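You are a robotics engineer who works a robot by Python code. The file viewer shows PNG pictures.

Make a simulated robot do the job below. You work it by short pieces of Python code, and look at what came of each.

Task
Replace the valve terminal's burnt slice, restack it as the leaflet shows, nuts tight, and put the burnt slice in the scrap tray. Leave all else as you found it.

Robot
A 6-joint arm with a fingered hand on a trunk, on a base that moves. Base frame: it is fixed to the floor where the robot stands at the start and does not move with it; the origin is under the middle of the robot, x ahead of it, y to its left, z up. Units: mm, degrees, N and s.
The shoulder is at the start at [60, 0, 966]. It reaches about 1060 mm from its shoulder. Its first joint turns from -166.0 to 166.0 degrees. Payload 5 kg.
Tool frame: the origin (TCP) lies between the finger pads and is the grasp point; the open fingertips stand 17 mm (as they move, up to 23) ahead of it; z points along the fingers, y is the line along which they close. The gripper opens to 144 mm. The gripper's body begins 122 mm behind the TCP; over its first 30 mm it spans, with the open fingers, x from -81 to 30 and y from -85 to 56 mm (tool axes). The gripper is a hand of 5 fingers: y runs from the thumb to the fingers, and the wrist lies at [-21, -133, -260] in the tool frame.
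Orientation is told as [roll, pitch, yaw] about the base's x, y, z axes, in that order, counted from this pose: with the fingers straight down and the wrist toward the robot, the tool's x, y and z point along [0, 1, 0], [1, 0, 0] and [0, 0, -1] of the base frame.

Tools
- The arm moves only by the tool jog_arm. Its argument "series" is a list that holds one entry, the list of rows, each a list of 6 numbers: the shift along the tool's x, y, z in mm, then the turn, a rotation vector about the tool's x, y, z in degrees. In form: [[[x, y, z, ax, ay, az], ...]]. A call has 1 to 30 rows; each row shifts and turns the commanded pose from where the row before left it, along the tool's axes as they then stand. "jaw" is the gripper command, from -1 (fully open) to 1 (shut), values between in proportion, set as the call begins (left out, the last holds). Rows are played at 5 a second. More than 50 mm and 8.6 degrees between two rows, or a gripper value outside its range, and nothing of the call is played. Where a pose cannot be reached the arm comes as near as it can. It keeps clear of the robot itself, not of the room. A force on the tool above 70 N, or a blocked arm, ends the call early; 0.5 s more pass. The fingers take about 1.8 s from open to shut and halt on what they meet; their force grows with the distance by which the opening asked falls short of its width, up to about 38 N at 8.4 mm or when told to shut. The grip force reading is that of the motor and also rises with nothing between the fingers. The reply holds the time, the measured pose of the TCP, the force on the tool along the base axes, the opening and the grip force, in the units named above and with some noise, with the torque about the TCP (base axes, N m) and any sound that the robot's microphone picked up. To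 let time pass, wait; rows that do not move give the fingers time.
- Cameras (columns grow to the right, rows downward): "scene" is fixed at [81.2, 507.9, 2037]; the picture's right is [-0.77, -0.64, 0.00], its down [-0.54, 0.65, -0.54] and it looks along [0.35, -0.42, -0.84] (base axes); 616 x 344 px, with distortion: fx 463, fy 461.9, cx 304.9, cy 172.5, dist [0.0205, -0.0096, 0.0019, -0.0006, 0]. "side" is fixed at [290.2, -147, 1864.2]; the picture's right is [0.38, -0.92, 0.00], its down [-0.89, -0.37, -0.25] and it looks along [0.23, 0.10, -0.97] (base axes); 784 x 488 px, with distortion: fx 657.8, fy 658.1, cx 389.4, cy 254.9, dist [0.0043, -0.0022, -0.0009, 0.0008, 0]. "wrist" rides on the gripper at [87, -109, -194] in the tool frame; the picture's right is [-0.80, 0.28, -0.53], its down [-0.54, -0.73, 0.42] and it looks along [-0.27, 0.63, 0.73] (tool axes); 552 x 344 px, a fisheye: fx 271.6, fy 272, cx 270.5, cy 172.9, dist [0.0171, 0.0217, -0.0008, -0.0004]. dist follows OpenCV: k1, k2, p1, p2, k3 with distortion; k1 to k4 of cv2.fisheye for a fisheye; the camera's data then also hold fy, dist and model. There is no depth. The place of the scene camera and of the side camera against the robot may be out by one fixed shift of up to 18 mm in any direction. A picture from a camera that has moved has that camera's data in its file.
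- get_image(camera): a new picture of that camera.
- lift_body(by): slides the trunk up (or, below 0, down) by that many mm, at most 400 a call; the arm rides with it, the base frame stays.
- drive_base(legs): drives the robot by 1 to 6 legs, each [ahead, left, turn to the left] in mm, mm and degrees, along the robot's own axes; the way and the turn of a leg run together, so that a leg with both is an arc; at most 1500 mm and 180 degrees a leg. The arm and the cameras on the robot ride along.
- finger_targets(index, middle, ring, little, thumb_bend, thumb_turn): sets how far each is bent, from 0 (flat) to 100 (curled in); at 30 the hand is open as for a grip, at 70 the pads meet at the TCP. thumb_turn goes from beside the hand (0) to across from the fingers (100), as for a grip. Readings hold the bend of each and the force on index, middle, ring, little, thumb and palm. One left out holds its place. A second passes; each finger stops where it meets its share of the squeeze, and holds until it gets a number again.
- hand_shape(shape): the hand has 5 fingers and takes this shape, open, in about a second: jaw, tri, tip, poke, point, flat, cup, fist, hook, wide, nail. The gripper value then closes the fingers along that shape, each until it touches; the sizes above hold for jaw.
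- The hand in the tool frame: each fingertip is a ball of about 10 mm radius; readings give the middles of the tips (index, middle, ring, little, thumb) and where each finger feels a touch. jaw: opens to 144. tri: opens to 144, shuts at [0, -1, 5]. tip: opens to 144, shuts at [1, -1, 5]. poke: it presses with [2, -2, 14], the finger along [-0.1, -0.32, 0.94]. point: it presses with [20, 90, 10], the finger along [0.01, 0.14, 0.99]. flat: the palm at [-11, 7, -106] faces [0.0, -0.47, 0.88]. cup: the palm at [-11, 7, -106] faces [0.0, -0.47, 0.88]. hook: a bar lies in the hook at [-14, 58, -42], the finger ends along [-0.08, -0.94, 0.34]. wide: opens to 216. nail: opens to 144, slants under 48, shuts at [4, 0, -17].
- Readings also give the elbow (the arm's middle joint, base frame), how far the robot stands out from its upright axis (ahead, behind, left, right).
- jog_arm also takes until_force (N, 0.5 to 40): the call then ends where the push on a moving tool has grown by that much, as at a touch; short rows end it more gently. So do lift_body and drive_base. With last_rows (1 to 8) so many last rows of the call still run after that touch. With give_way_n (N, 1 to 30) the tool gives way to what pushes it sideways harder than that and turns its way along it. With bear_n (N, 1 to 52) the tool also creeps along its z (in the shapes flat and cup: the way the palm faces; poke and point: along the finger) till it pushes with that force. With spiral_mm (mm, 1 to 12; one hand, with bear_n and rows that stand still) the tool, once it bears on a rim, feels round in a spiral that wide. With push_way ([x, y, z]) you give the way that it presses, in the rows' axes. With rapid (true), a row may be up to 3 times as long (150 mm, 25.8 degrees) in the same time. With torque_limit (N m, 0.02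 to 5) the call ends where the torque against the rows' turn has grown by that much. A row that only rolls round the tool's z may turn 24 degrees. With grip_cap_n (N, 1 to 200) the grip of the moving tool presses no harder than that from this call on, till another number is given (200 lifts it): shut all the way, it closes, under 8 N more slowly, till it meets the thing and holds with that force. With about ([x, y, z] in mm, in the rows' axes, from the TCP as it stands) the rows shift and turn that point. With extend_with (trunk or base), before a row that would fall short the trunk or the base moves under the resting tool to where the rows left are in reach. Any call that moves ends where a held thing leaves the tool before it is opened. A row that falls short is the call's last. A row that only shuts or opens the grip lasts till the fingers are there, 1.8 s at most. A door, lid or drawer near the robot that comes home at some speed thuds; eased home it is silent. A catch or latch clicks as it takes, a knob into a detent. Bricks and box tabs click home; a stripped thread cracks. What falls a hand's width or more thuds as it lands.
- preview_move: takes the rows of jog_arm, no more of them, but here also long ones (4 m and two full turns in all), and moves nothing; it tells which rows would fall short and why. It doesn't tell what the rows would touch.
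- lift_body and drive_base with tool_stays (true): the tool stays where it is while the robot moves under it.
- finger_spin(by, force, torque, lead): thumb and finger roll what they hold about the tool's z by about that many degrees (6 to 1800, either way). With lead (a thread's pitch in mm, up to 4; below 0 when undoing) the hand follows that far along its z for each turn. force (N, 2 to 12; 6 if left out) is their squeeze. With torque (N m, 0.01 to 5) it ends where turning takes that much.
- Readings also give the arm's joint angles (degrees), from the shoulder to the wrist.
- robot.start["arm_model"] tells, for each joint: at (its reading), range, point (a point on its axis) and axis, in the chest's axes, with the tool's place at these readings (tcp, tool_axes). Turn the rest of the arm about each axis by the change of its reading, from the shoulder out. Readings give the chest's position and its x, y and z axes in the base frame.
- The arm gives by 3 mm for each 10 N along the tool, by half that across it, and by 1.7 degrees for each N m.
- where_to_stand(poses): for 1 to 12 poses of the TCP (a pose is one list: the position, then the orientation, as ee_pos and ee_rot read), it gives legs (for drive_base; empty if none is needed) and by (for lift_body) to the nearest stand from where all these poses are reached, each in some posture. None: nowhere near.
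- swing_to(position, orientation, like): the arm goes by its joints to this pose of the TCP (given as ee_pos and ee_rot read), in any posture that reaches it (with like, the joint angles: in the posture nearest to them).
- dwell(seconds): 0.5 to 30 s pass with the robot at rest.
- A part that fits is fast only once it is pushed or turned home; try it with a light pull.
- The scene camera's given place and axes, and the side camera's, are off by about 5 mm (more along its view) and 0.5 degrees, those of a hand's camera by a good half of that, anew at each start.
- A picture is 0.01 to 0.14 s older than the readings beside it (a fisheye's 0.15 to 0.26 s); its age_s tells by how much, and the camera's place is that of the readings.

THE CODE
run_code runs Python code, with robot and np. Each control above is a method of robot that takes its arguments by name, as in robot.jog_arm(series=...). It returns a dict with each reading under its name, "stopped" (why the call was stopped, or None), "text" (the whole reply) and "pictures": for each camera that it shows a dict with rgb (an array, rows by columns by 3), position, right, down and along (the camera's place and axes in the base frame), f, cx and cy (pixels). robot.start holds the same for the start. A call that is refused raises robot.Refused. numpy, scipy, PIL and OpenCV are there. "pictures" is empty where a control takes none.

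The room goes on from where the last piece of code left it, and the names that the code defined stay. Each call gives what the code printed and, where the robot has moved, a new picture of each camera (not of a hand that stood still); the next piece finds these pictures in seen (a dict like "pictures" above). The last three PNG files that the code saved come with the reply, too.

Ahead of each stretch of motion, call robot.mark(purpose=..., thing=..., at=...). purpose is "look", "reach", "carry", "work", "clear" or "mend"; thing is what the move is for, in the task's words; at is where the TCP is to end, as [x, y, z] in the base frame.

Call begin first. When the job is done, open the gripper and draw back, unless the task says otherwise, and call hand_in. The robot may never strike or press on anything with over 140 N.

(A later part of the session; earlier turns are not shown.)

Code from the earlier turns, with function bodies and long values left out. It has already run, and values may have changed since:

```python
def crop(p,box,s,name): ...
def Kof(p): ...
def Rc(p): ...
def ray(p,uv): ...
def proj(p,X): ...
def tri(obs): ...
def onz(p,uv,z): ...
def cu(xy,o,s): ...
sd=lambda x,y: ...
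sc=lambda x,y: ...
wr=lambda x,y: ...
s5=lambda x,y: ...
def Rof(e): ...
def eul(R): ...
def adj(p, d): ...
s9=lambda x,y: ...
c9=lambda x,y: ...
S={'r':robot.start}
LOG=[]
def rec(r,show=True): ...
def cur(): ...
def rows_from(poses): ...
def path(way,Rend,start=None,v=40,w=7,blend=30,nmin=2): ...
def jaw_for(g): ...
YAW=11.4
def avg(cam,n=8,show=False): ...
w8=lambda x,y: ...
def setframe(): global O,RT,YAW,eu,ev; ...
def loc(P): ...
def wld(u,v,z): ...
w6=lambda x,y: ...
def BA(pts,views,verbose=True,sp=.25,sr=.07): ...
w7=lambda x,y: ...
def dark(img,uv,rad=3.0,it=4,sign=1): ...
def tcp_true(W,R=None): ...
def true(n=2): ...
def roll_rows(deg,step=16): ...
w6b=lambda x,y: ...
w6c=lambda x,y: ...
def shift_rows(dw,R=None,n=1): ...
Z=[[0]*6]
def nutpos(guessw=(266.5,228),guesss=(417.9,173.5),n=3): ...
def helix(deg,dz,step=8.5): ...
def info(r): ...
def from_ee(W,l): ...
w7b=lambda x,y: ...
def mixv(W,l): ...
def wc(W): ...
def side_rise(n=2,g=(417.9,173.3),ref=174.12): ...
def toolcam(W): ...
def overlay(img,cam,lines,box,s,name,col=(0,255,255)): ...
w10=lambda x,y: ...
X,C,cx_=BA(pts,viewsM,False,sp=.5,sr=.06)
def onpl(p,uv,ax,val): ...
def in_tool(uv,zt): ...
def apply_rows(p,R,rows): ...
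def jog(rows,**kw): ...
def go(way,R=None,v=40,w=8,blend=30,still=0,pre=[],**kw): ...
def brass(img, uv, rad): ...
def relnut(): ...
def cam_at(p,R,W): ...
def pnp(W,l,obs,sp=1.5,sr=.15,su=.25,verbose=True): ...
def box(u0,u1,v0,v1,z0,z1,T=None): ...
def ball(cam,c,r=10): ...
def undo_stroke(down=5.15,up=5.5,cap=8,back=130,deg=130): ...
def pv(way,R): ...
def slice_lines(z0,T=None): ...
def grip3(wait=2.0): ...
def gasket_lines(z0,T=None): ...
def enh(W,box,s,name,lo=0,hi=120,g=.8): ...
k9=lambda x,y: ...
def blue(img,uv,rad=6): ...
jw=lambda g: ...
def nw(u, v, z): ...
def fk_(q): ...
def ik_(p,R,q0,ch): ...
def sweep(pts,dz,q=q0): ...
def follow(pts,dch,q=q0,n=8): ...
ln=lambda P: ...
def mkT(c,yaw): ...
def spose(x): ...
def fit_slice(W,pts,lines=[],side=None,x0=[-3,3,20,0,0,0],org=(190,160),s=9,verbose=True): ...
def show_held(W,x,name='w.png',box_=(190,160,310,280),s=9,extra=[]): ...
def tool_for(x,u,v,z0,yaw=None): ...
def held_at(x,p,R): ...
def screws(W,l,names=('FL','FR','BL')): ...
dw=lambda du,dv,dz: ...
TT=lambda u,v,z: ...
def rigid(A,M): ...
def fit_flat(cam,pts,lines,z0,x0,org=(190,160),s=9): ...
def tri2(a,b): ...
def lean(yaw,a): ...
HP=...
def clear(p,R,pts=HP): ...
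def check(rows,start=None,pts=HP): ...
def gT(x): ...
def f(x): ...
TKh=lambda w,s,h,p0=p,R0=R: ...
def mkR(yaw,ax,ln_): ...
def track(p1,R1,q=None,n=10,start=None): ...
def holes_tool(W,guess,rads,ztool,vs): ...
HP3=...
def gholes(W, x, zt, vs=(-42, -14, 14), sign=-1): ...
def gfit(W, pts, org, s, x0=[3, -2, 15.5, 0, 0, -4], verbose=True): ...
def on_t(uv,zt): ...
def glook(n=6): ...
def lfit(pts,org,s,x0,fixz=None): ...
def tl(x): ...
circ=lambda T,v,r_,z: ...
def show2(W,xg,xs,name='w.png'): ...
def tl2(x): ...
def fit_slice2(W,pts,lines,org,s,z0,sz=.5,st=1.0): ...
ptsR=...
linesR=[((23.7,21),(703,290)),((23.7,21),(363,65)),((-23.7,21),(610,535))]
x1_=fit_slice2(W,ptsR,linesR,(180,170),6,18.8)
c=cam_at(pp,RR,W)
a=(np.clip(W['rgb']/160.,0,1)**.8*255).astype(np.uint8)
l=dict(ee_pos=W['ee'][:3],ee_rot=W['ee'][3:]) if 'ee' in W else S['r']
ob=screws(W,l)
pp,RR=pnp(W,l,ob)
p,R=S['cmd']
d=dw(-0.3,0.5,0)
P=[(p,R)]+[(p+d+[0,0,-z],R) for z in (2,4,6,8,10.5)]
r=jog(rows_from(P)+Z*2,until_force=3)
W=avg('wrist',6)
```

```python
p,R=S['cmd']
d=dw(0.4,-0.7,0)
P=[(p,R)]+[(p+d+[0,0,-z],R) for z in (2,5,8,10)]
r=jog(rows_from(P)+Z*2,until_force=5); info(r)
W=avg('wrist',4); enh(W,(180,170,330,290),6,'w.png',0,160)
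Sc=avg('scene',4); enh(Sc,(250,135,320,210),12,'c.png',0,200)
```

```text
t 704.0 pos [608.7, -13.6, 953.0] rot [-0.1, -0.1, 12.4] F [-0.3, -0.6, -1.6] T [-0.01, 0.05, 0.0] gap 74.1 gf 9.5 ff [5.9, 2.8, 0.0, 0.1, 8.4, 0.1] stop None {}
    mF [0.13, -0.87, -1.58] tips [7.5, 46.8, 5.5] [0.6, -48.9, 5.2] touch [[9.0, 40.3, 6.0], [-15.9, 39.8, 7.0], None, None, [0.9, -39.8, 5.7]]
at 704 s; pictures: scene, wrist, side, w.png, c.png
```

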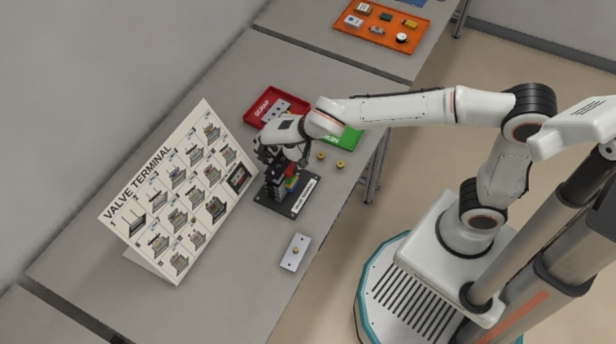

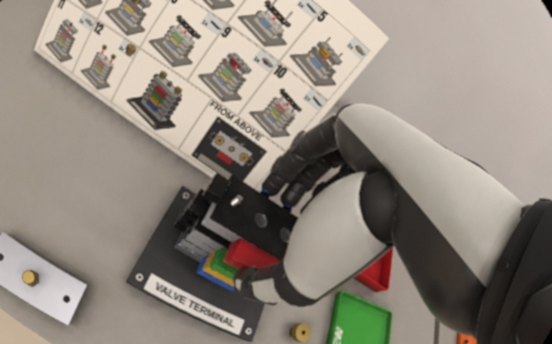

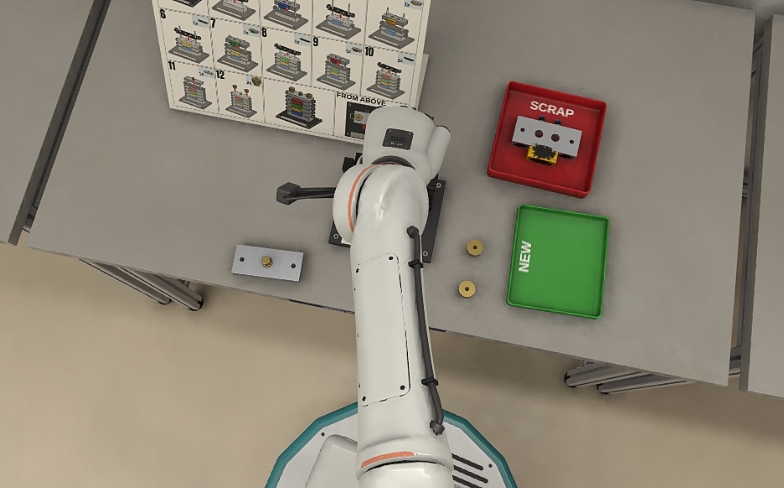

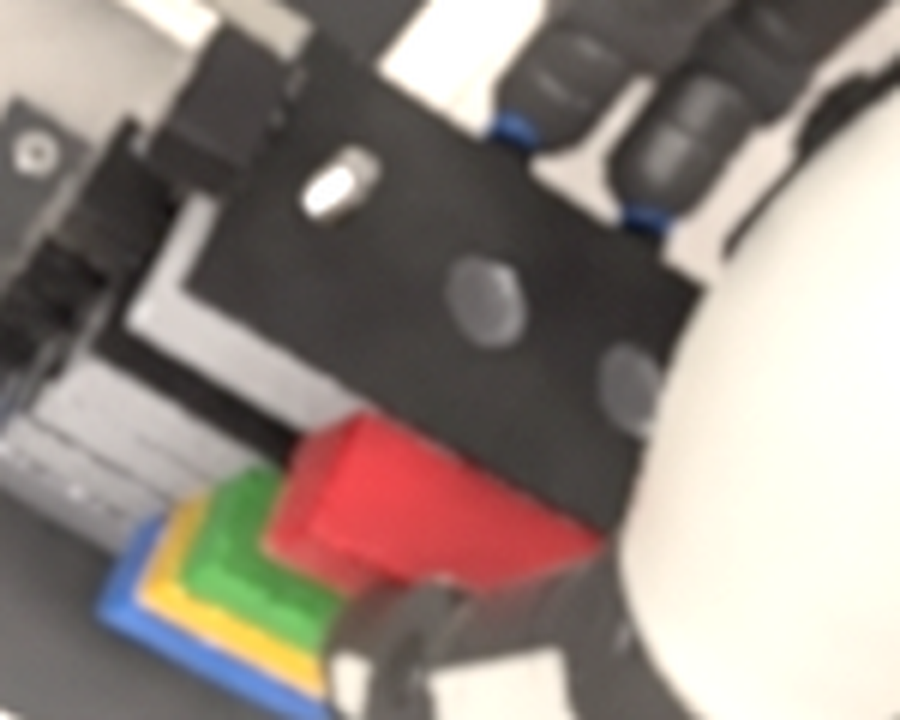

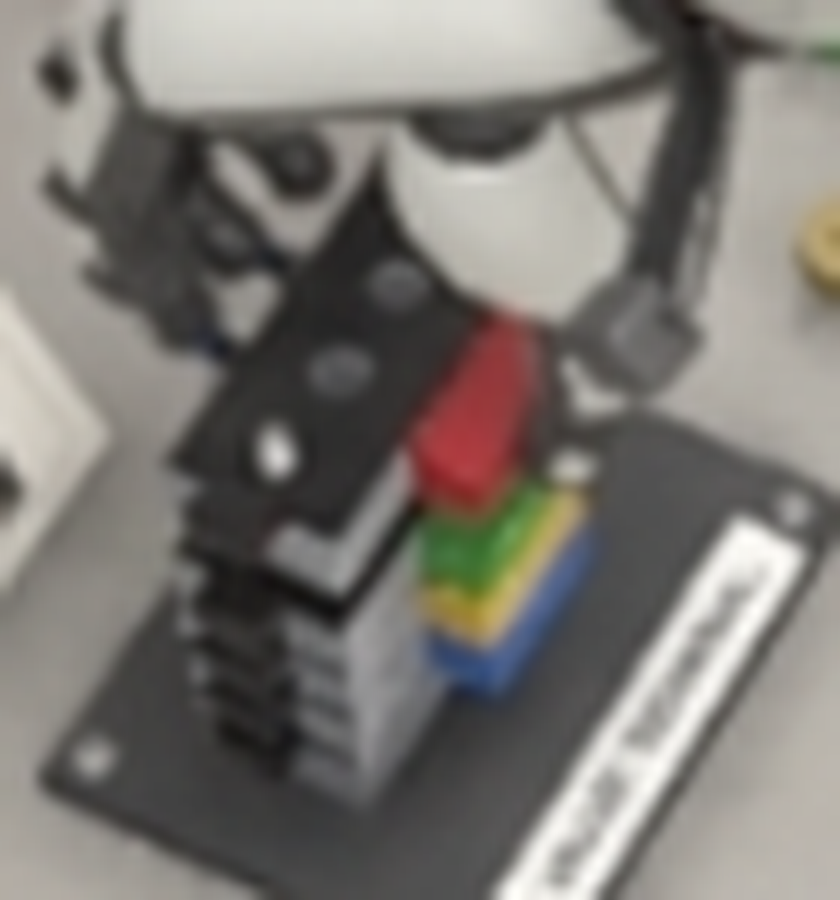

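```python
p,R=S['cmd']
d=dw(0.1,-0.3,0)
P=[(p,R)]+[(p+d+[0,0,-z],R) for z in (3,7,11,13.5,15,16.5,18)]
r=jog(rows_from(P)+Z*2,until_force=4); info(r)
W=avg('wrist',4); enh(W,(160,170,330,310),6,'w.png',0,160)
Sd=avg('side',8); a=(np.clip(Sd['rgb']/220.,0,1)**.9*255).astype(np.uint8); crop(a,(220,232,320,292),10,'s.png')
```

```text
t 706.0 pos [610.8, -12.1, 936.2] rot [-0.1, -0.1, 12.4] F [0.2, 0.1, -0.8] T [-0.02, 0.03, 0.01] gap 74.1 gf 9.8 ff [5.9, 3.0, 0.0, 0.0, 8.5, 0.0] stop None {}
    mF [0.17, 0.07, 0.19] tips [9.3, 46.3, 6.0] [0.6, -48.9, 5.2] touch [[9.1, 39.9, 5.8], [-15.2, 40.3, 5.4], None, None, [1.2, -40.6, 5.3]]
at 706 s; pictures: scene, wrist, side, w.png, s.png
```

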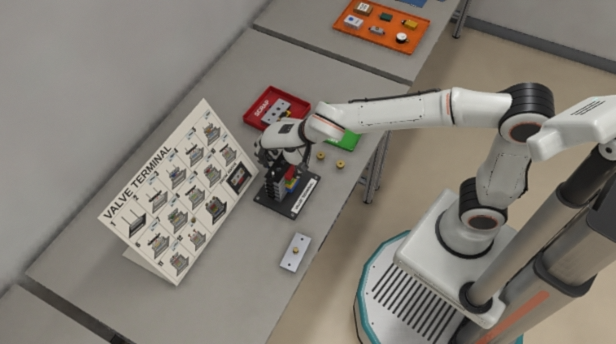

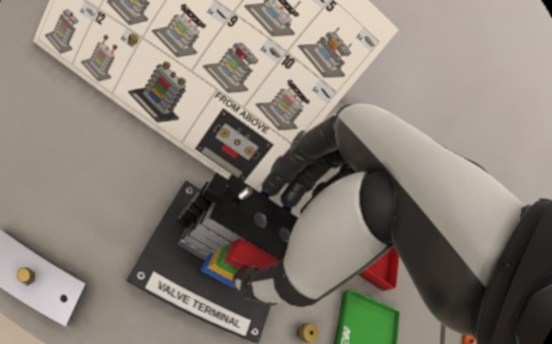

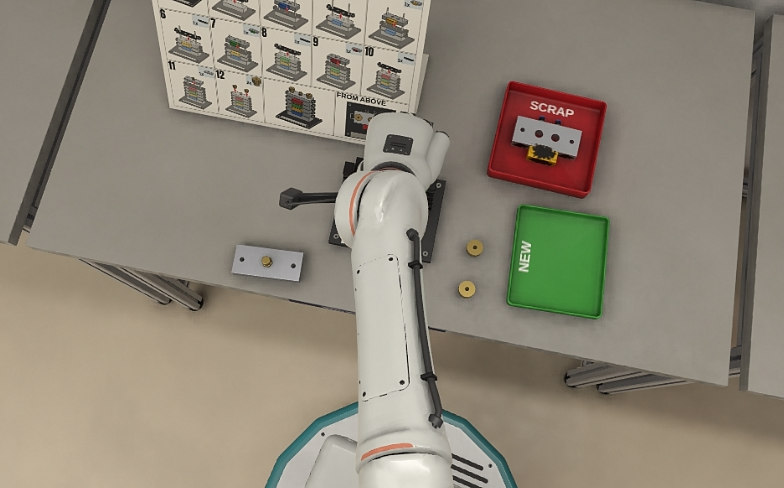

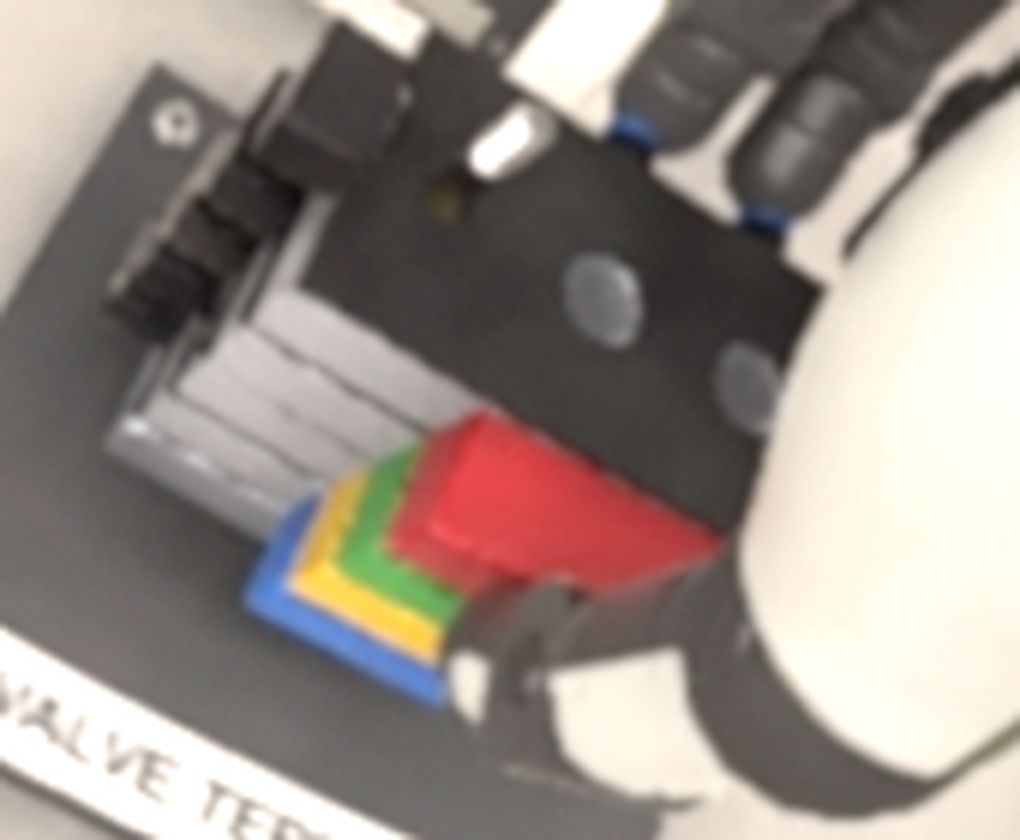

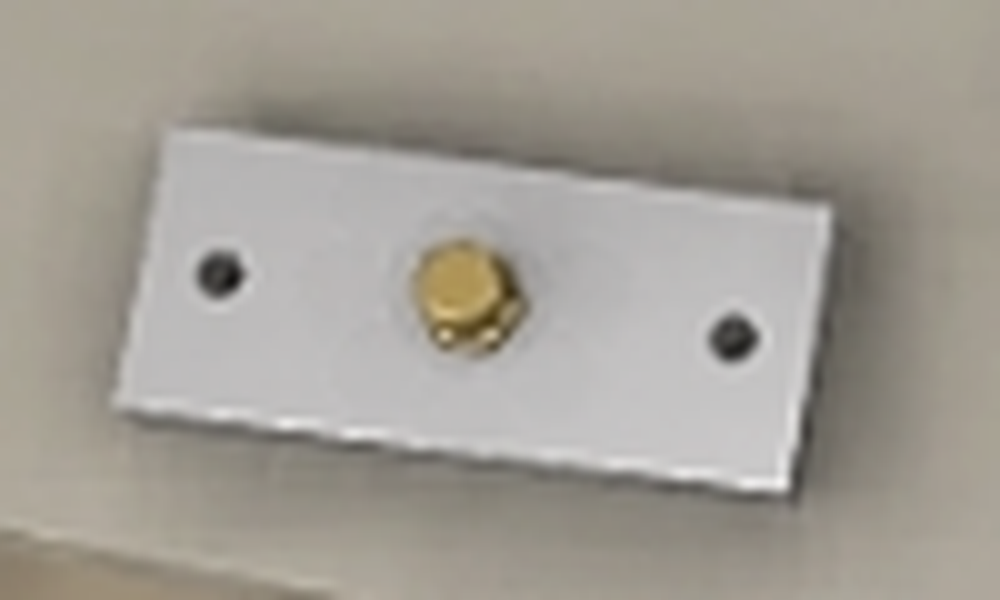

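```python
hL=dark(Sd['rgb'],cu((220,274),(220,232),10)); hR=dark(Sd['rgb'],cu((734,338),(220,232),10))
for z in (832.5,834):
    a_,b_=onz(C['side'],hL,z),onz(C['side'],hR,z); print(z,loc(a_),loc(b_),np.linalg.norm(a_-b_),loc((a_+b_)/2),np.degrees(np.arctan2(-(loc(a_)-loc(b_))[0],(loc(a_)-loc(b_))[1])))
ee=[l for l in LOG if abs(loc(np.array(l['ee_pos']))[0]+141)<15 and abs(loc(np.array(l['ee_pos']))[1]-175)<25]
print([l['time'] for l in ee])
t0=ee[0]['time']
for l in LOG:
    if t0-22<l['time']<t0+8: print(l['time'],np.round(loc(np.array(l['ee_pos'])),1),l['ee_rot'],l['shape'],l['finger_gap'],l['finger forces'],l.get('mean force'),l.get('touch'))
```

```text
832.5 [-144.27  214.39  832.5 ] [-138.31  130.63  832.5 ] 83.96842290033013 [-141.29  172.51  832.5 ] 4.076182036111427
834 [-144.57  213.98  834.  ] [-138.61  130.34  834.  ] 83.84625162113193 [-141.59  172.16  834.  ] 4.07618203611148
[411.8, 413.7, 415.8]
390.9 [-122.2 -149.4  838.5] [-0.1, -0.2, 11.2] tip 21.9 [6.4, 0.0, 0.0, 0.0, 6.7, 0.0] None [[2.3, 12.7, 5.4], None, None, None, [-0.4, -13.5, 3.9]]
392.6 [-123.9 -149.7  837.3] [-0.1, -0.2, 11.2] tip 42.0 [0.0, 0.1, 0.0, 0.1, 0.3, 0.0] [-0.13, 0.11, 0.6] None
396.3 [  -1.3    3.  1004.5] [-0.1, -0.2, 11.6] tip 41.9 [0.0, 0.1, 0.1, 0.0, 0.1, 0.0] None None
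397.2 [  -0.9    3.3 1003.8] [0.0, -0.2, 11.7] jaw 134.5 [0.0, 0.1, 0.1, 0.0, 0.1, 0.0] None None
402.1 [ -1.7   2.6 951.3] [-0.1, -0.2, 11.6] jaw 72.1 [0.0, 0.0, 0.0, 0.0, 0.1, 0.0] None None
403.3 [ -2.    3.2 955. ] [-0.2, -0.2, 11.6] fingers 46.7 [0.2, 0.1, 0.0, 0.0, 6.8, 0.1] [-2.66, -0.53, 2.96] [None, None, None, None, [-0.1, -19.8, 5.2]]
404.1 [ -2.9   1.8 955.5] [-0.2, -0.3, 11.6] fingers 45.4 [0.7, 2.1, 0.0, 0.0, 8.4, 0.0] [-5.97, -1.35, 8.45] [[11.1, 27.4, 9.4], [-17.3, 26.5, 10.5], None, None, [-0.3, -21.2, 7.6]]
405.8 [ -1.7   1.8 957.3] [-0.1, -0.2, 11.6] fingers 43.7 [5.9, 5.2, 0.1, 0.1, 11.8, 0.0] [-0.8, 0.0, 2.99] [[9.4, 26.4, 9.5], [-16.7, 25.7, 10.1], None, None, [-1.3, -21.9, 7.9]]
408.6 [ -1.1   3.4 995.1] [-0.1, -0.2, 11.6] fingers 43.5 [5.8, 5.3, 0.0, 0.0, 11.1, 0.0] [-0.01, -0.2, -1.66] [[10.6, 26.2, 8.7], [-17.3, 25.8, 11.0], None, None, [-2.2, -22.3, 8.0]]
411.8 [-142.2  179.6  851.1] [0.0, -0.1, 11.5] fingers 43.5 [5.9, 5.2, 0.1, 0.0, 11.2, 0.1] None [[10.4, 25.6, 9.0], [-17.2, 25.7, 11.0], None, None, [-1.5, -21.7, 8.2]]
413.7 [-142.2  178.7  843.1] [0.0, -0.2, 11.5] fingers 43.6 [5.1, 7.8, 0.1, 0.0, 11.1, 0.0] None [[10.1, 25.9, 9.7], [-16.6, 27.3, 13.3], None, None, [-4.9, -21.9, 8.3]]
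415.8 [-142.   178.8  843.2] [0.0, -0.1, 11.5] jaw 77.0 [0.0, 0.0, 0.0, 0.0, 0.0, 0.1] [-0.35, -0.14, -0.04] None
419.4 [ -3.    4.3 933.5] [0.1, 0.0, 11.6] jaw 98.3 [0.1, 0.2, 0.0, 0.0, 0.0, 0.1] [0.1, 0.06, -0.4] None
at 706 s; pictures: none, as the robot has not moved
```

```python
robot.mark(purpose='clear',thing='red slice',at=[float(x) for x in cur()[0]])
r=rec(robot.hand_shape(shape='tri')); print(r['fingertips'],r['shape'])
cE=wld(-141.3,172.5,0); RE=Rof([0,0,YAW+4.08]); gE=cE-RE@[-1.5,0,0]
S['cmd']=cur(); l0=loc(cur()[0])
rows=path([wld(l0[0]-3,l0[1]+6,1008),wld(-75,120,1000),gE+[0,0,915],gE+[0,0,872]],RE,start=S['cmd'],v=30,w=5,blend=[25,60,40])
print(len(rows)); check(rows,pts=HP)
t_=robot.preview_move(series=[rows])['text']; print(t_[:60])
pq,Rq=S['cmd']
for row in rows:
    pq,Rq=apply_rows(pq,Rq,[row]); print(np.round(loc(pq)),end=' ')
```

```text
t 706.9 pos [610.1, -13.3, 936.5] rot [-0.3, 0.0, 12.6] F [-1.2, 0.2, 0.4] T [-0.02, -0.05, -0.05] gap 137.7 gf 0.2 ff [0.0, 0.0, 0.1, 0.0, 0.0, 0.0] stop None {}
[[13.2, 78.9, 4.7], [-11.8, 82.3, 5.9], [-36.1, -9.2, -76.8], [-52.3, -13.1, -82.2], [0.1, -81.0, 3.0]] tri
15
{'leaflet': (54.2, (-16, 90, 2), 0), 'rods': (36.2, (-39, 90, -4), 7), 'stack': (39.6, (-61, 87, -32), 14), 'fit': (61.6, (-16, 90, 2), 0), 'table': (39.0, (-16, 90, 2), 14)}
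every row is in reach
fingertips at the last pose, as now be
[ -4.   4. 944.] [ -4.   6. 963.] [ -6.   9. 990.] [ -15.   24. 1006.] [ -29.   47. 1005.] [ -44.   69. 1004.] [ -58.   91. 1000.] [-73. 112. 992.] [-89. 129. 979.] [-104.  144.  963.] [-119.  156.  944.] [-132.  166.  923.] [-139.  172.  898.] [-141.  174.  880.] [-141.  174.  872.]
at 707 s; pictures: scene, wrist, side
```

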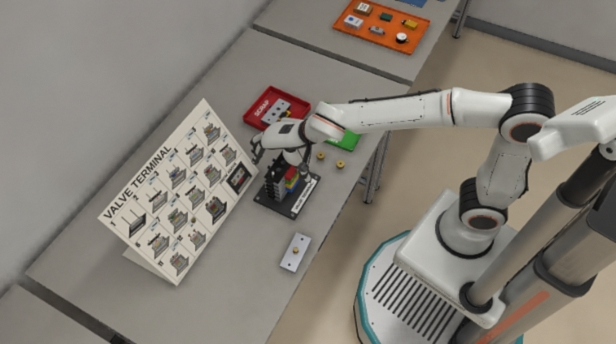

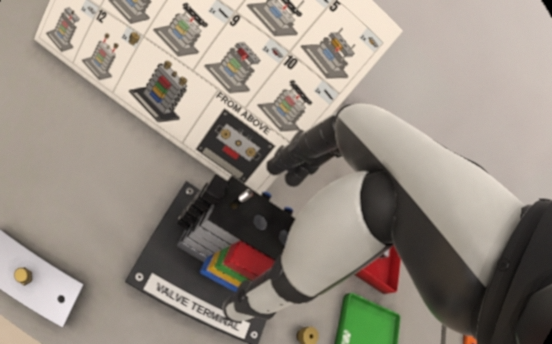

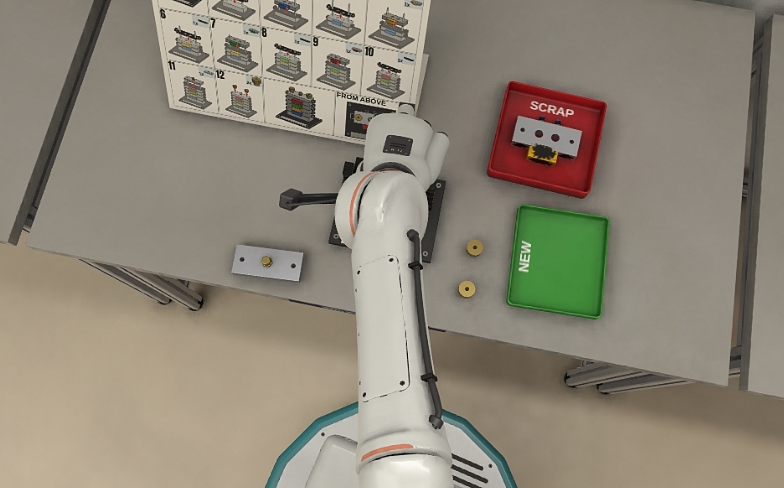

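```python
gE=cE-RE@[0.3,0,0]
rows=path([wld(l0[0]-2,l0[1]+4,1010),wld(-75,120,1000),gE+[0,0,915],gE+[0,0,870]],RE,start=S['cmd'],v=30,w=5,blend=[25,60,40])
robot.mark(purpose='reach',thing='end plate',at=[float(x) for x in gE+[0,0,837.5]])
r=jog(rows+Z*2,jaw=jaw_for(74)); info(r); print(r['fingertips'])
W=avg('wrist',6); enh(W,(180,170,330,290),6,'w.png',0,255)
Sd=avg('side',4); crop(Sd,(320,140,460,270),7,'s.png')
```

```text
t 710.7 pos [441.1, 126.3, 868.1] rot [-0.1, -0.1, 15.2] F [-0.4, 0.3, 0.5] T [0.0, -0.02, 0.03] gap 74.0 gf 0.0 ff [0.1, 0.1, 0.1, 0.0, 0.0, 0.1] stop None {}
    mF [-0.18, 0.34, -0.15] tips [12.4, 46.9, 5.4] [-0.9, -48.7, 5.9] touch None
[[12.4, 46.9, 5.4], [-11.4, 47.0, 5.8], [-34.6, -9.8, -78.6], [-51.6, -11.3, -88.2], [-0.9, -48.7, 5.9]]
at 711 s; pictures: scene, wrist, side, w.png, s.png
```

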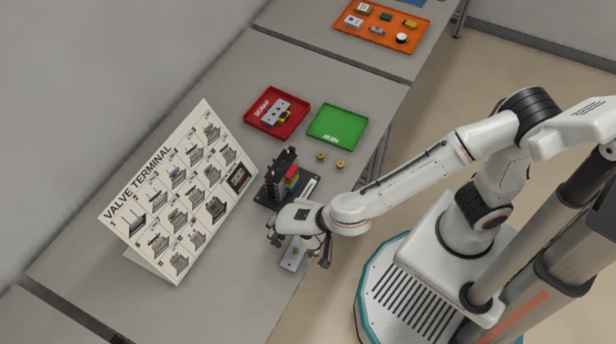

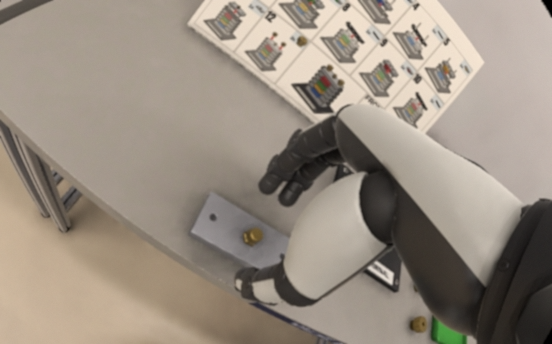

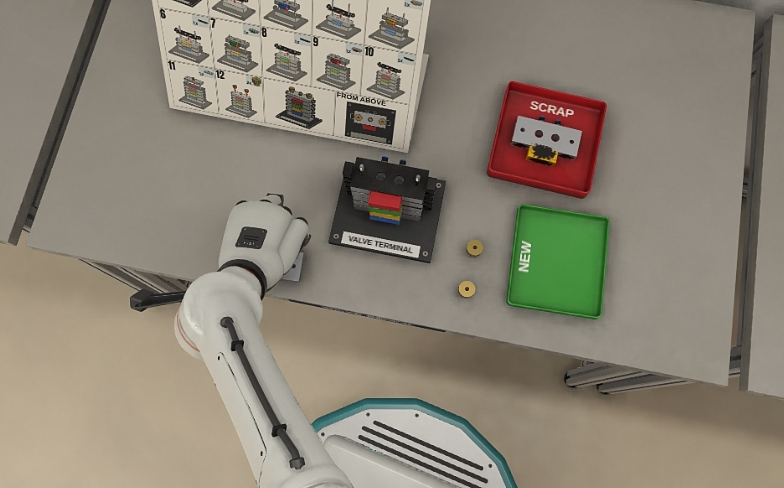

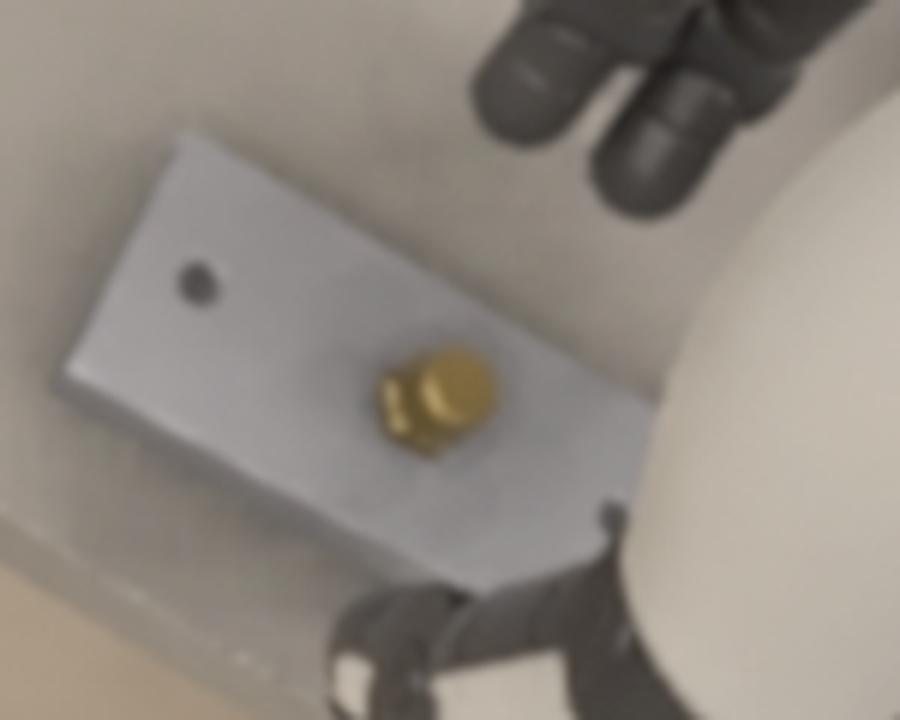

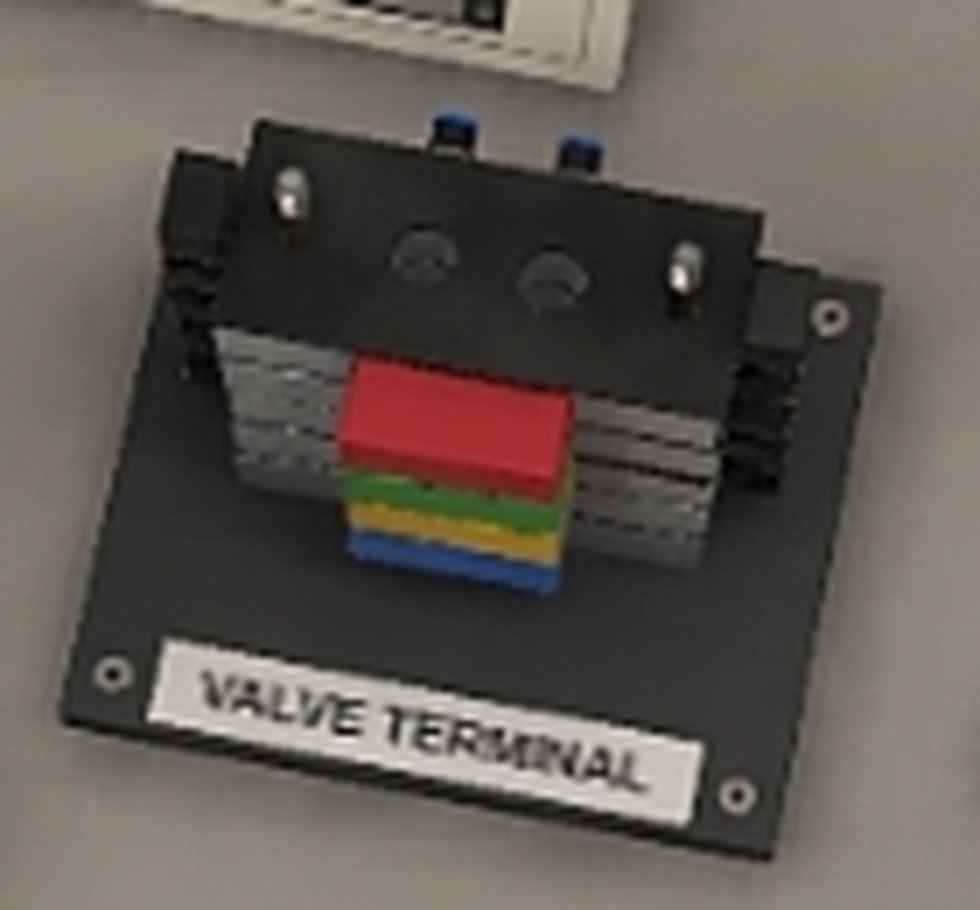

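```python
tc=cam_at(np.zeros(3),np.eye(3),W)
zt=cur()[0][2]-832.8
ep=[((42,0,0),(198,284)),((-42,0,0),(614,517)),((55,24,0),(187,128)),((55,-24,0),(65,369))]
xe=lfit(ep,(180,170),6,[0,0,zt,0]); xe=lfit(ep,(180,170),6,[0,0,zt,0],fixz=zt)
T=tl2(xe)
overlay(W,tc,box(-24,24,-55,55,-13.3,0,T)+[circ(T,v,3.8,0) for v in(42,-42)]+[circ(T,0,7,18)],(180,180,300,285),8,'w.png')
```

```text
x [ 0.51  0.9  34.17  0.5 ] res [-0.   0.1 -0.1 -0.   0.1 -0.2  0.   0.2]
x [ 0.25  1.41 35.3   0.46] res [ 0.   0.1 -0.4 -0.1  0.2 -0.1  0.1  0.1 -0. ]
at 711 s; pictures: w.png
```

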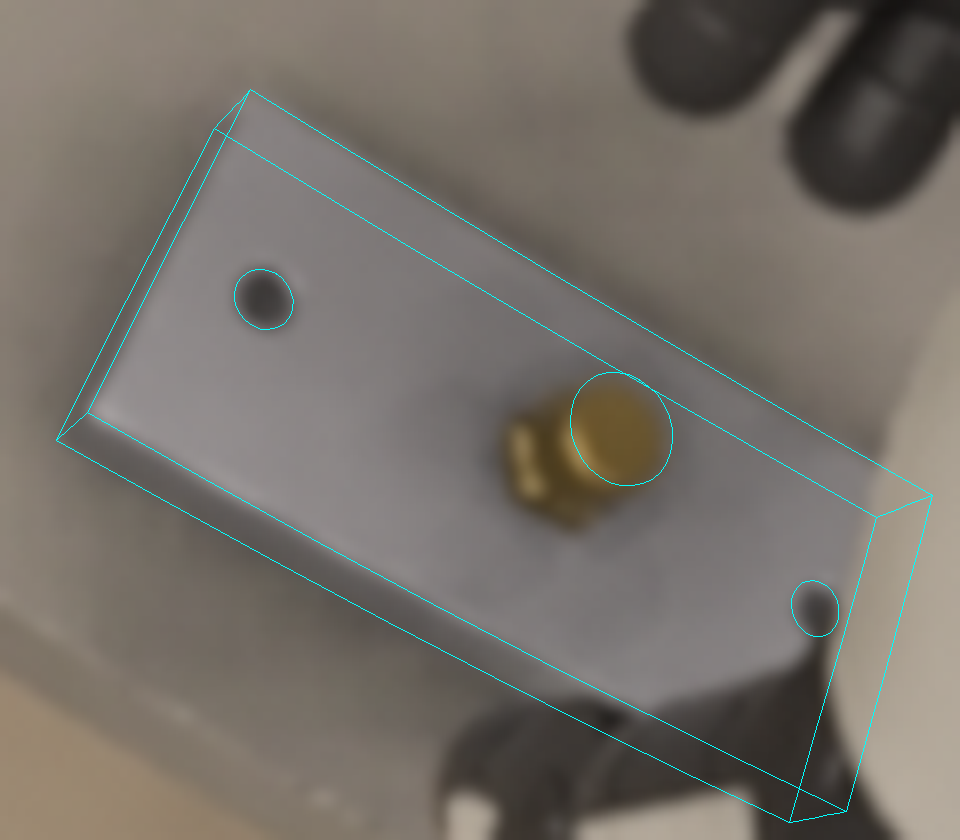

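```python
S['cmd']=cur(); p,R=cur()
t1=p+R@[0.1,0.7,0]; R1=Rof([0,0,eul(R)[2]+0.4])
P=[(p,R)]+[(np.array([*(p+(t1-p)*f)[:2],z]),R1) for f,z in((.5,863),(1,853),(1,845))]
r=jog(rows_from(P))
r=jog([[0,0,2.5,0,0,0]]*2+[[0,0,1.3,0,0,0]]*3+Z*2,until_force=2.5); info(r); print(r['fingertips'])
W=avg('wrist',4); enh(W,(180,170,330,290),6,'w.png',0,220)
```

```text
t 711.6 pos [443.3, 127.5, 844.3] rot [-0.1, -0.1, 15.2] F [0.8, -0.1, 0.1] T [0.03, -0.01, -0.04] gap 74.0 gf 0.1 ff [0.0, 0.0, 0.0, 0.1, 0.1, 0.0] stop None {}
t 713.4 pos [441.5, 126.4, 836.9] rot [-0.1, -0.1, 15.2] F [0.0, 0.9, 0.4] T [-0.01, -0.02, 0.01] gap 74.1 gf 0.0 ff [0.0, 0.2, 0.0, 0.0, 0.0, 0.1] stop stopped in row 6: the force on the tool changed by as much as was asked; the commanded pose now lies on the row's line, as far along as the tool got {}
    mF None tips [12.4, 46.9, 5.4] [-0.9, -48.7, 5.9] touch None
[[12.4, 46.9, 5.4], [-11.4, 47.0, 5.8], [-34.6, -9.8, -78.6], [-51.6, -11.3, -88.2], [-0.9, -48.7, 5.9]]
at 713 s; pictures: scene, wrist, side, w.png
```

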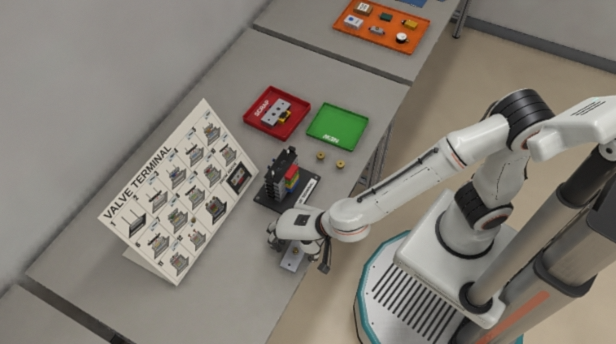

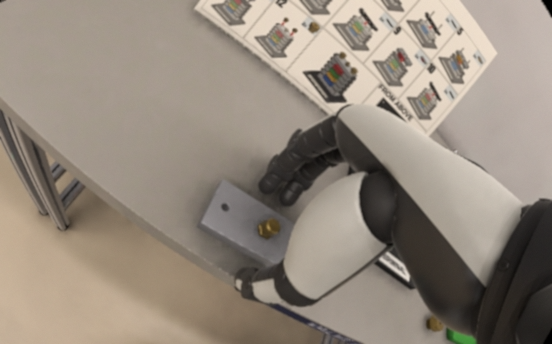

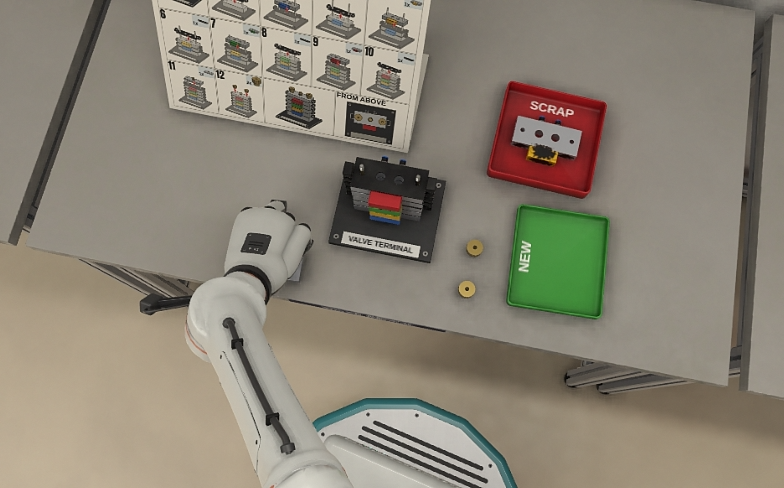

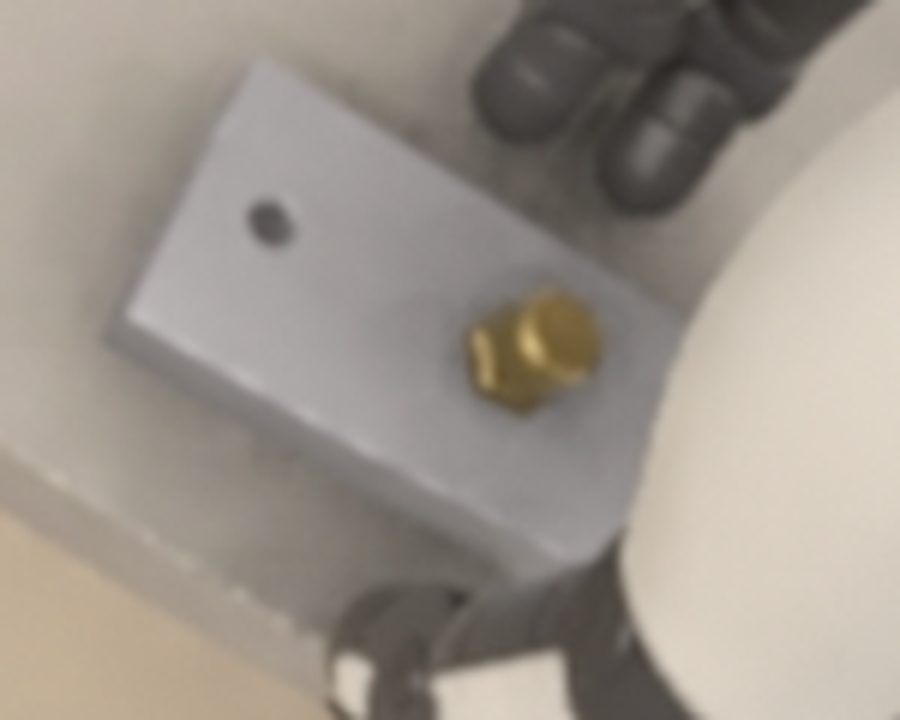

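```python
r=jog(Z*7,jaw=jaw_for(38),grip_cap_n=12); info(r); print(r['fingertips'],r['bend'])
W=avg('wrist',4); enh(W,(180,170,330,290),6,'w.png',0,220)
```

```text
t 715.8 pos [443.0, 126.4, 837.9] rot [-0.1, 0.0, 15.2] F [-0.2, 1.1, 1.2] T [0.0, 0.07, 0.02] gap 42.6 gf 12.3 ff [6.3, 4.9, 0.0, 0.1, 13.2, 0.0] stop None {}
    mF [-0.3, -0.22, 1.1] tips [11.7, 31.3, 6.0] [-0.6, -32.9, 3.9] touch [[12.1, 23.2, 5.8], [-12.7, 23.2, 5.6], None, None, [0.2, -26.6, 6.5]]
[[11.7, 31.3, 6.0], [-12.9, 31.3, 4.8], [-35.8, -7.4, -92.3], [-51.6, -8.0, -100.4], [-0.6, -32.9, 3.9]] [58.0, 58.0, 100.0, 100.0, 58.0, 100.0]
at 716 s; pictures: scene, wrist, side, w.png
```

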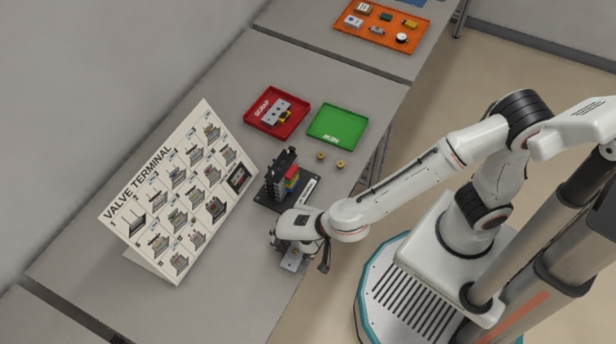

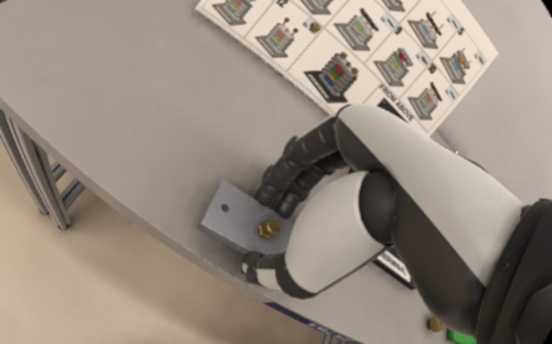

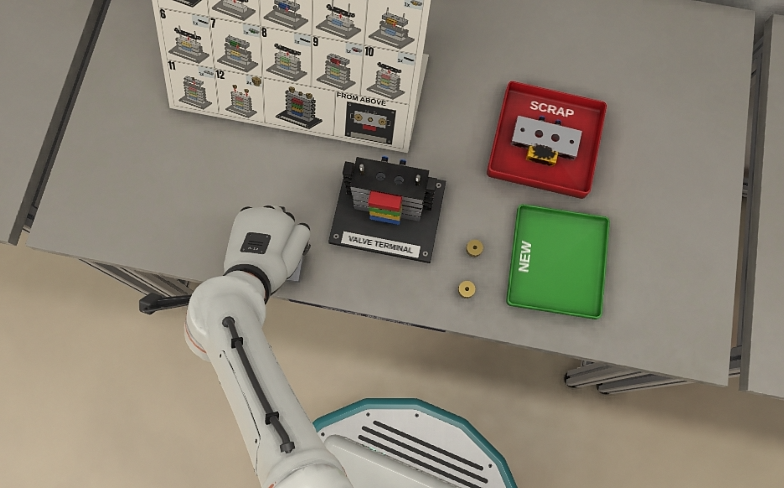

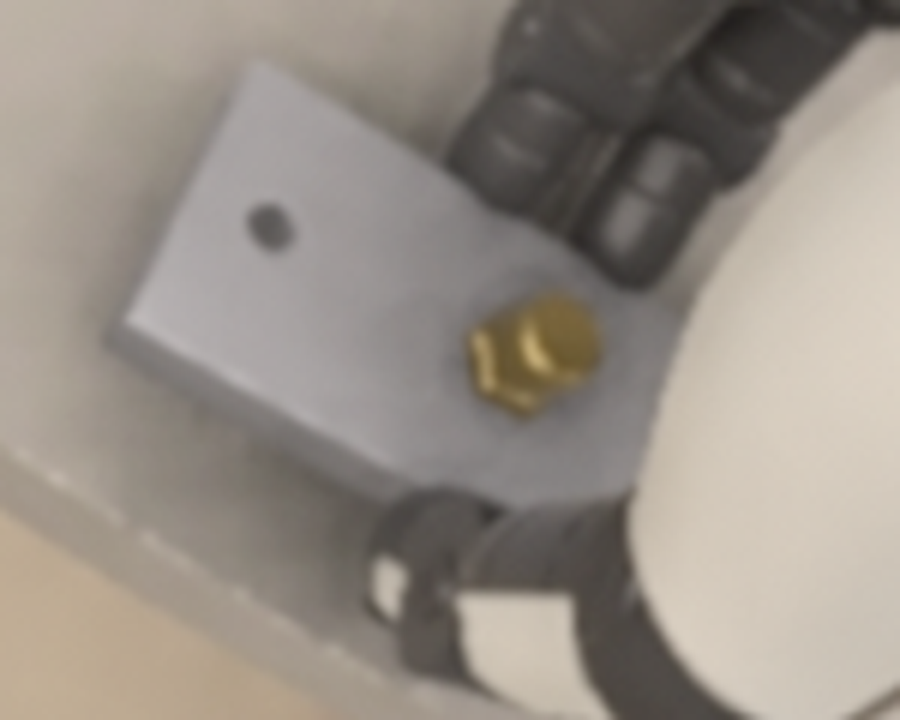

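```python
W0=W; z0_=cur()[0][2]
robot.mark(purpose='carry',thing='end plate',at=[float(x) for x in wld(1,0,958)])
r=jog([[0,0,-1.5,0,0,0],[0,0,-3,0,0,0],[0,0,-5,0,0,0],[0,0,-3.5,0,0,0]]+Z*3,grip_cap_n=11); info(r); print(r['fingertips'],r['bend'])
W=avg('wrist',6); enh(W,(180,170,330,290),6,'w.png',0,220)
print(dark(W0['rgb'],(224.7,207.5),rad=5.5),dark(W['rgb'],(224.7,207.5),rad=5.5),brass(W0['rgb'],(268,229),16),brass(W['rgb'],(268,229),16))
```

```text
t 717.3 pos [442.0, 126.4, 850.0] rot [-0.1, -0.1, 15.2] F [0.1, 0.0, -1.8] T [0.0, -0.01, -0.02] gap 42.6 gf 11.0 ff [5.9, 4.7, 0.0, 0.0, 10.7, 0.1] stop None {}
    mF [-0.09, 0.08, -1.9] tips [11.7, 31.3, 6.0] [-0.1, -33.3, 3.5] touch [[12.6, 23.2, 5.7], [-11.9, 23.0, 5.5], None, None, [-0.3, -24.1, 3.5]]
[[11.7, 31.3, 6.0], [-12.9, 31.3, 4.8], [-35.2, -5.9, -93.0], [-53.5, -6.5, -99.9], [-0.1, -33.3, 3.5]] [58.0, 58.0, 100.0, 100.0, 58.0, 100.0]
[224.64 207.54] [224.51 207.32] [268.52 228.4 ] [268.38 228.34]
at 717 s; pictures: scene, wrist, side, w.png
```

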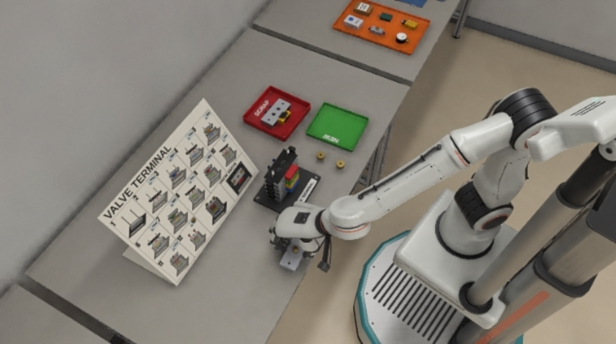

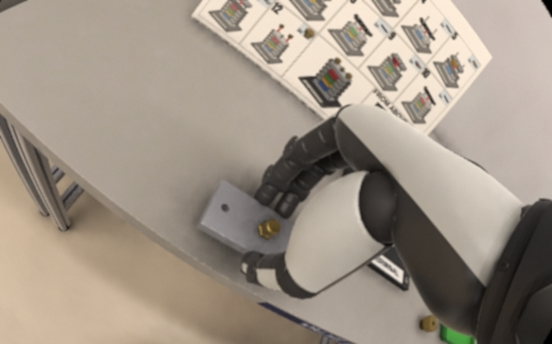

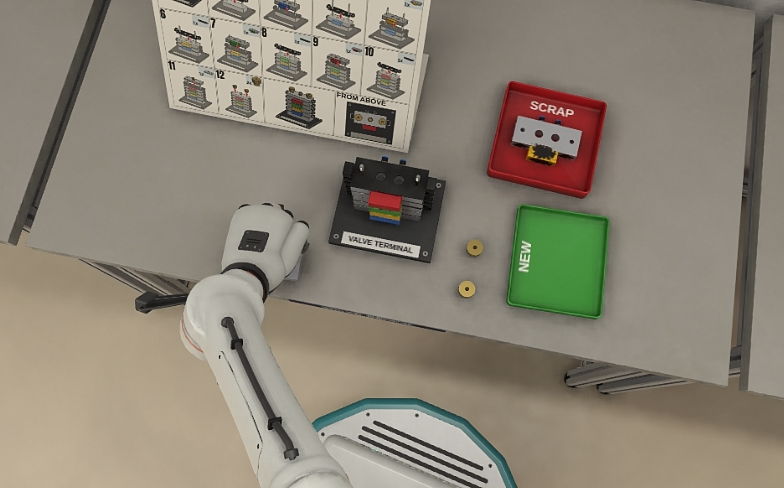

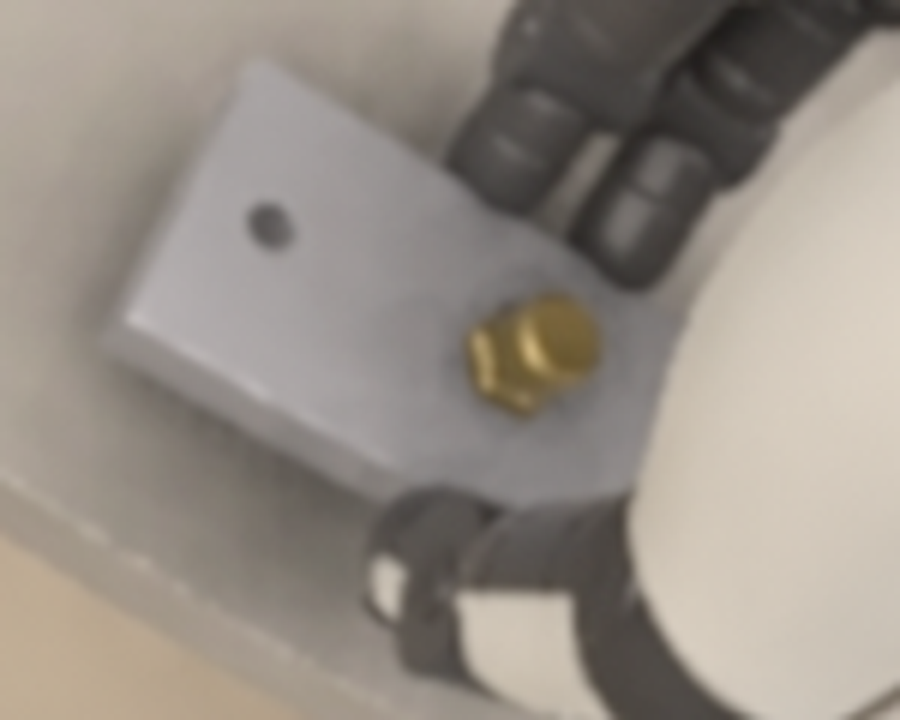

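```python
tc=cam_at(np.zeros(3),np.eye(3),W)
def plate_meas(W,zt):
    h=on_t(dark(W['rgb'],(224.5,207.4),rad=5.5),zt)
    return h
for zt in (3.5,4.5,5.5):
    E=[on_t(cu(b,(180,170),6),zt) for b in ((261,56),(690,316),(127,318),(405,470))]
    print(zt,plate_meas(W,zt),np.round(E,1).tolist(),[np.degrees(np.arctan2(*(E[i]-E[i+1])[[1,0]])) for i in (0,2)],on_t(cu((562,335),(180,170),6),zt-18))
xE=np.array([0.0,0.3,18.3,0,0,0.0])
```

```text
3.5 [42.68 -0.46  3.5 ] [[55.2, 23.7, 3.5], [-27.6, 25.4, 3.5], [55.3, -24.2, 3.5], [10.1, -23.2, 3.5]] [np.float64(-1.1906516134551042), np.float64(-1.214309966319865)] [  1.92  -1.19 -14.5 ]
4.5 [42.46  0.09  4.5 ] [[55.0, 24.3, 4.5], [-28.2, 26.1, 4.5], [55.2, -23.7, 4.5], [9.7, -22.8, 4.5]] [np.float64(-1.1906516134551084), np.float64(-1.2143099663198529)] [  1.45  -0.58 -13.5 ]
5.5 [42.23  0.64  5.5 ] [[54.9, 25.0, 5.5], [-28.8, 26.7, 5.5], [55.0, -23.3, 5.5], [9.3, -22.3, 5.5]] [np.float64(-1.1906516134550933), np.float64(-1.2143099663198762)] [  0.98   0.02 -12.5 ]
at 717 s; pictures: none, as the robot has not moved
```

```python
xE=np.array([0.5,1.0,18.3,0,0,-1.2])
pT,RT=tool_for(xE,0,0.1,973.5)
S['cmd']=cur(); l0=loc(cur()[0])
rows=path([wld(l0[0]+3,l0[1]-3,935),wld(-85,105,1003),pT+[0,0,3],pT],RT,start=S['cmd'],v=23,w=3,blend=[60,55,10])
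print(len(rows)); check(rows,pts=HP3)
t_=robot.preview_move(series=[rows])['text']; print(t_[:60])
pq,Rq=S['cmd']
for row in rows:
    pq,Rq=apply_rows(pq,Rq,[row]); print(np.round(loc(pq)),end=' ')
if t_.startswith('every') and len(rows)<=27:
    r=jog(rows+Z*3,grip_cap_n=10); info(r)
    W=avg('wrist',8); enh(W,(180,170,330,290),6,'w.png',0,220); crop(W,(0,0,552,344),2,'w2.png')
```

```text
17
{'leaflet': (111.4, (10, np.int64(54), -15), 16), 'rods': (5.0, (-45.4, 3.7, 18.5), 16), 'stack': (55.1, (-61, np.int64(43), -27), 2), 'fit': (82.3, (16.6, 27.7, 18.5), 16), 'table': (16.7, (51.6, -20.3, 18.5), 0)}
every row is in reach
fingertips at the last pose, as now be
[-140.  174.  856.] [-140.  173.  871.] [-138.  172.  892.] [-135.  168.  913.] [-130.  161.  932.] [-123.  152.  950.] [-114.  141.  966.] [-103.  128.  978.] [-92. 113. 988.] [-79.  98. 995.] [-66.  81. 999.] [ -53.   65. 1000.] [-40.  48. 999.] [-27.  32. 997.] [-13.  15. 996.] [ -4.   4. 995.] [ -1.  -0. 992.] t 721.4 pos [614.0, -17.6, 992.1] rot [0.0, 0.1, 10.3] F [0.4, -1.5, -2.2] T [0.02, 0.03, 0.01] gap 41.2 gf 10.4 ff [5.1, 4.0, 0.0, 0.1, 9.2, 0.0] stop None {}
    mF [0.25, -0.1, -1.83] tips [13.3, 30.7, 5.7] [-0.1, -33.3, 3.5] touch [[13.5, 22.9, 6.3], [-12.9, 22.7, 5.6], None, None, [0.4, -24.6, 3.9]]
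at 721 s; pictures: scene, wrist, side, w.png, w2.png
```

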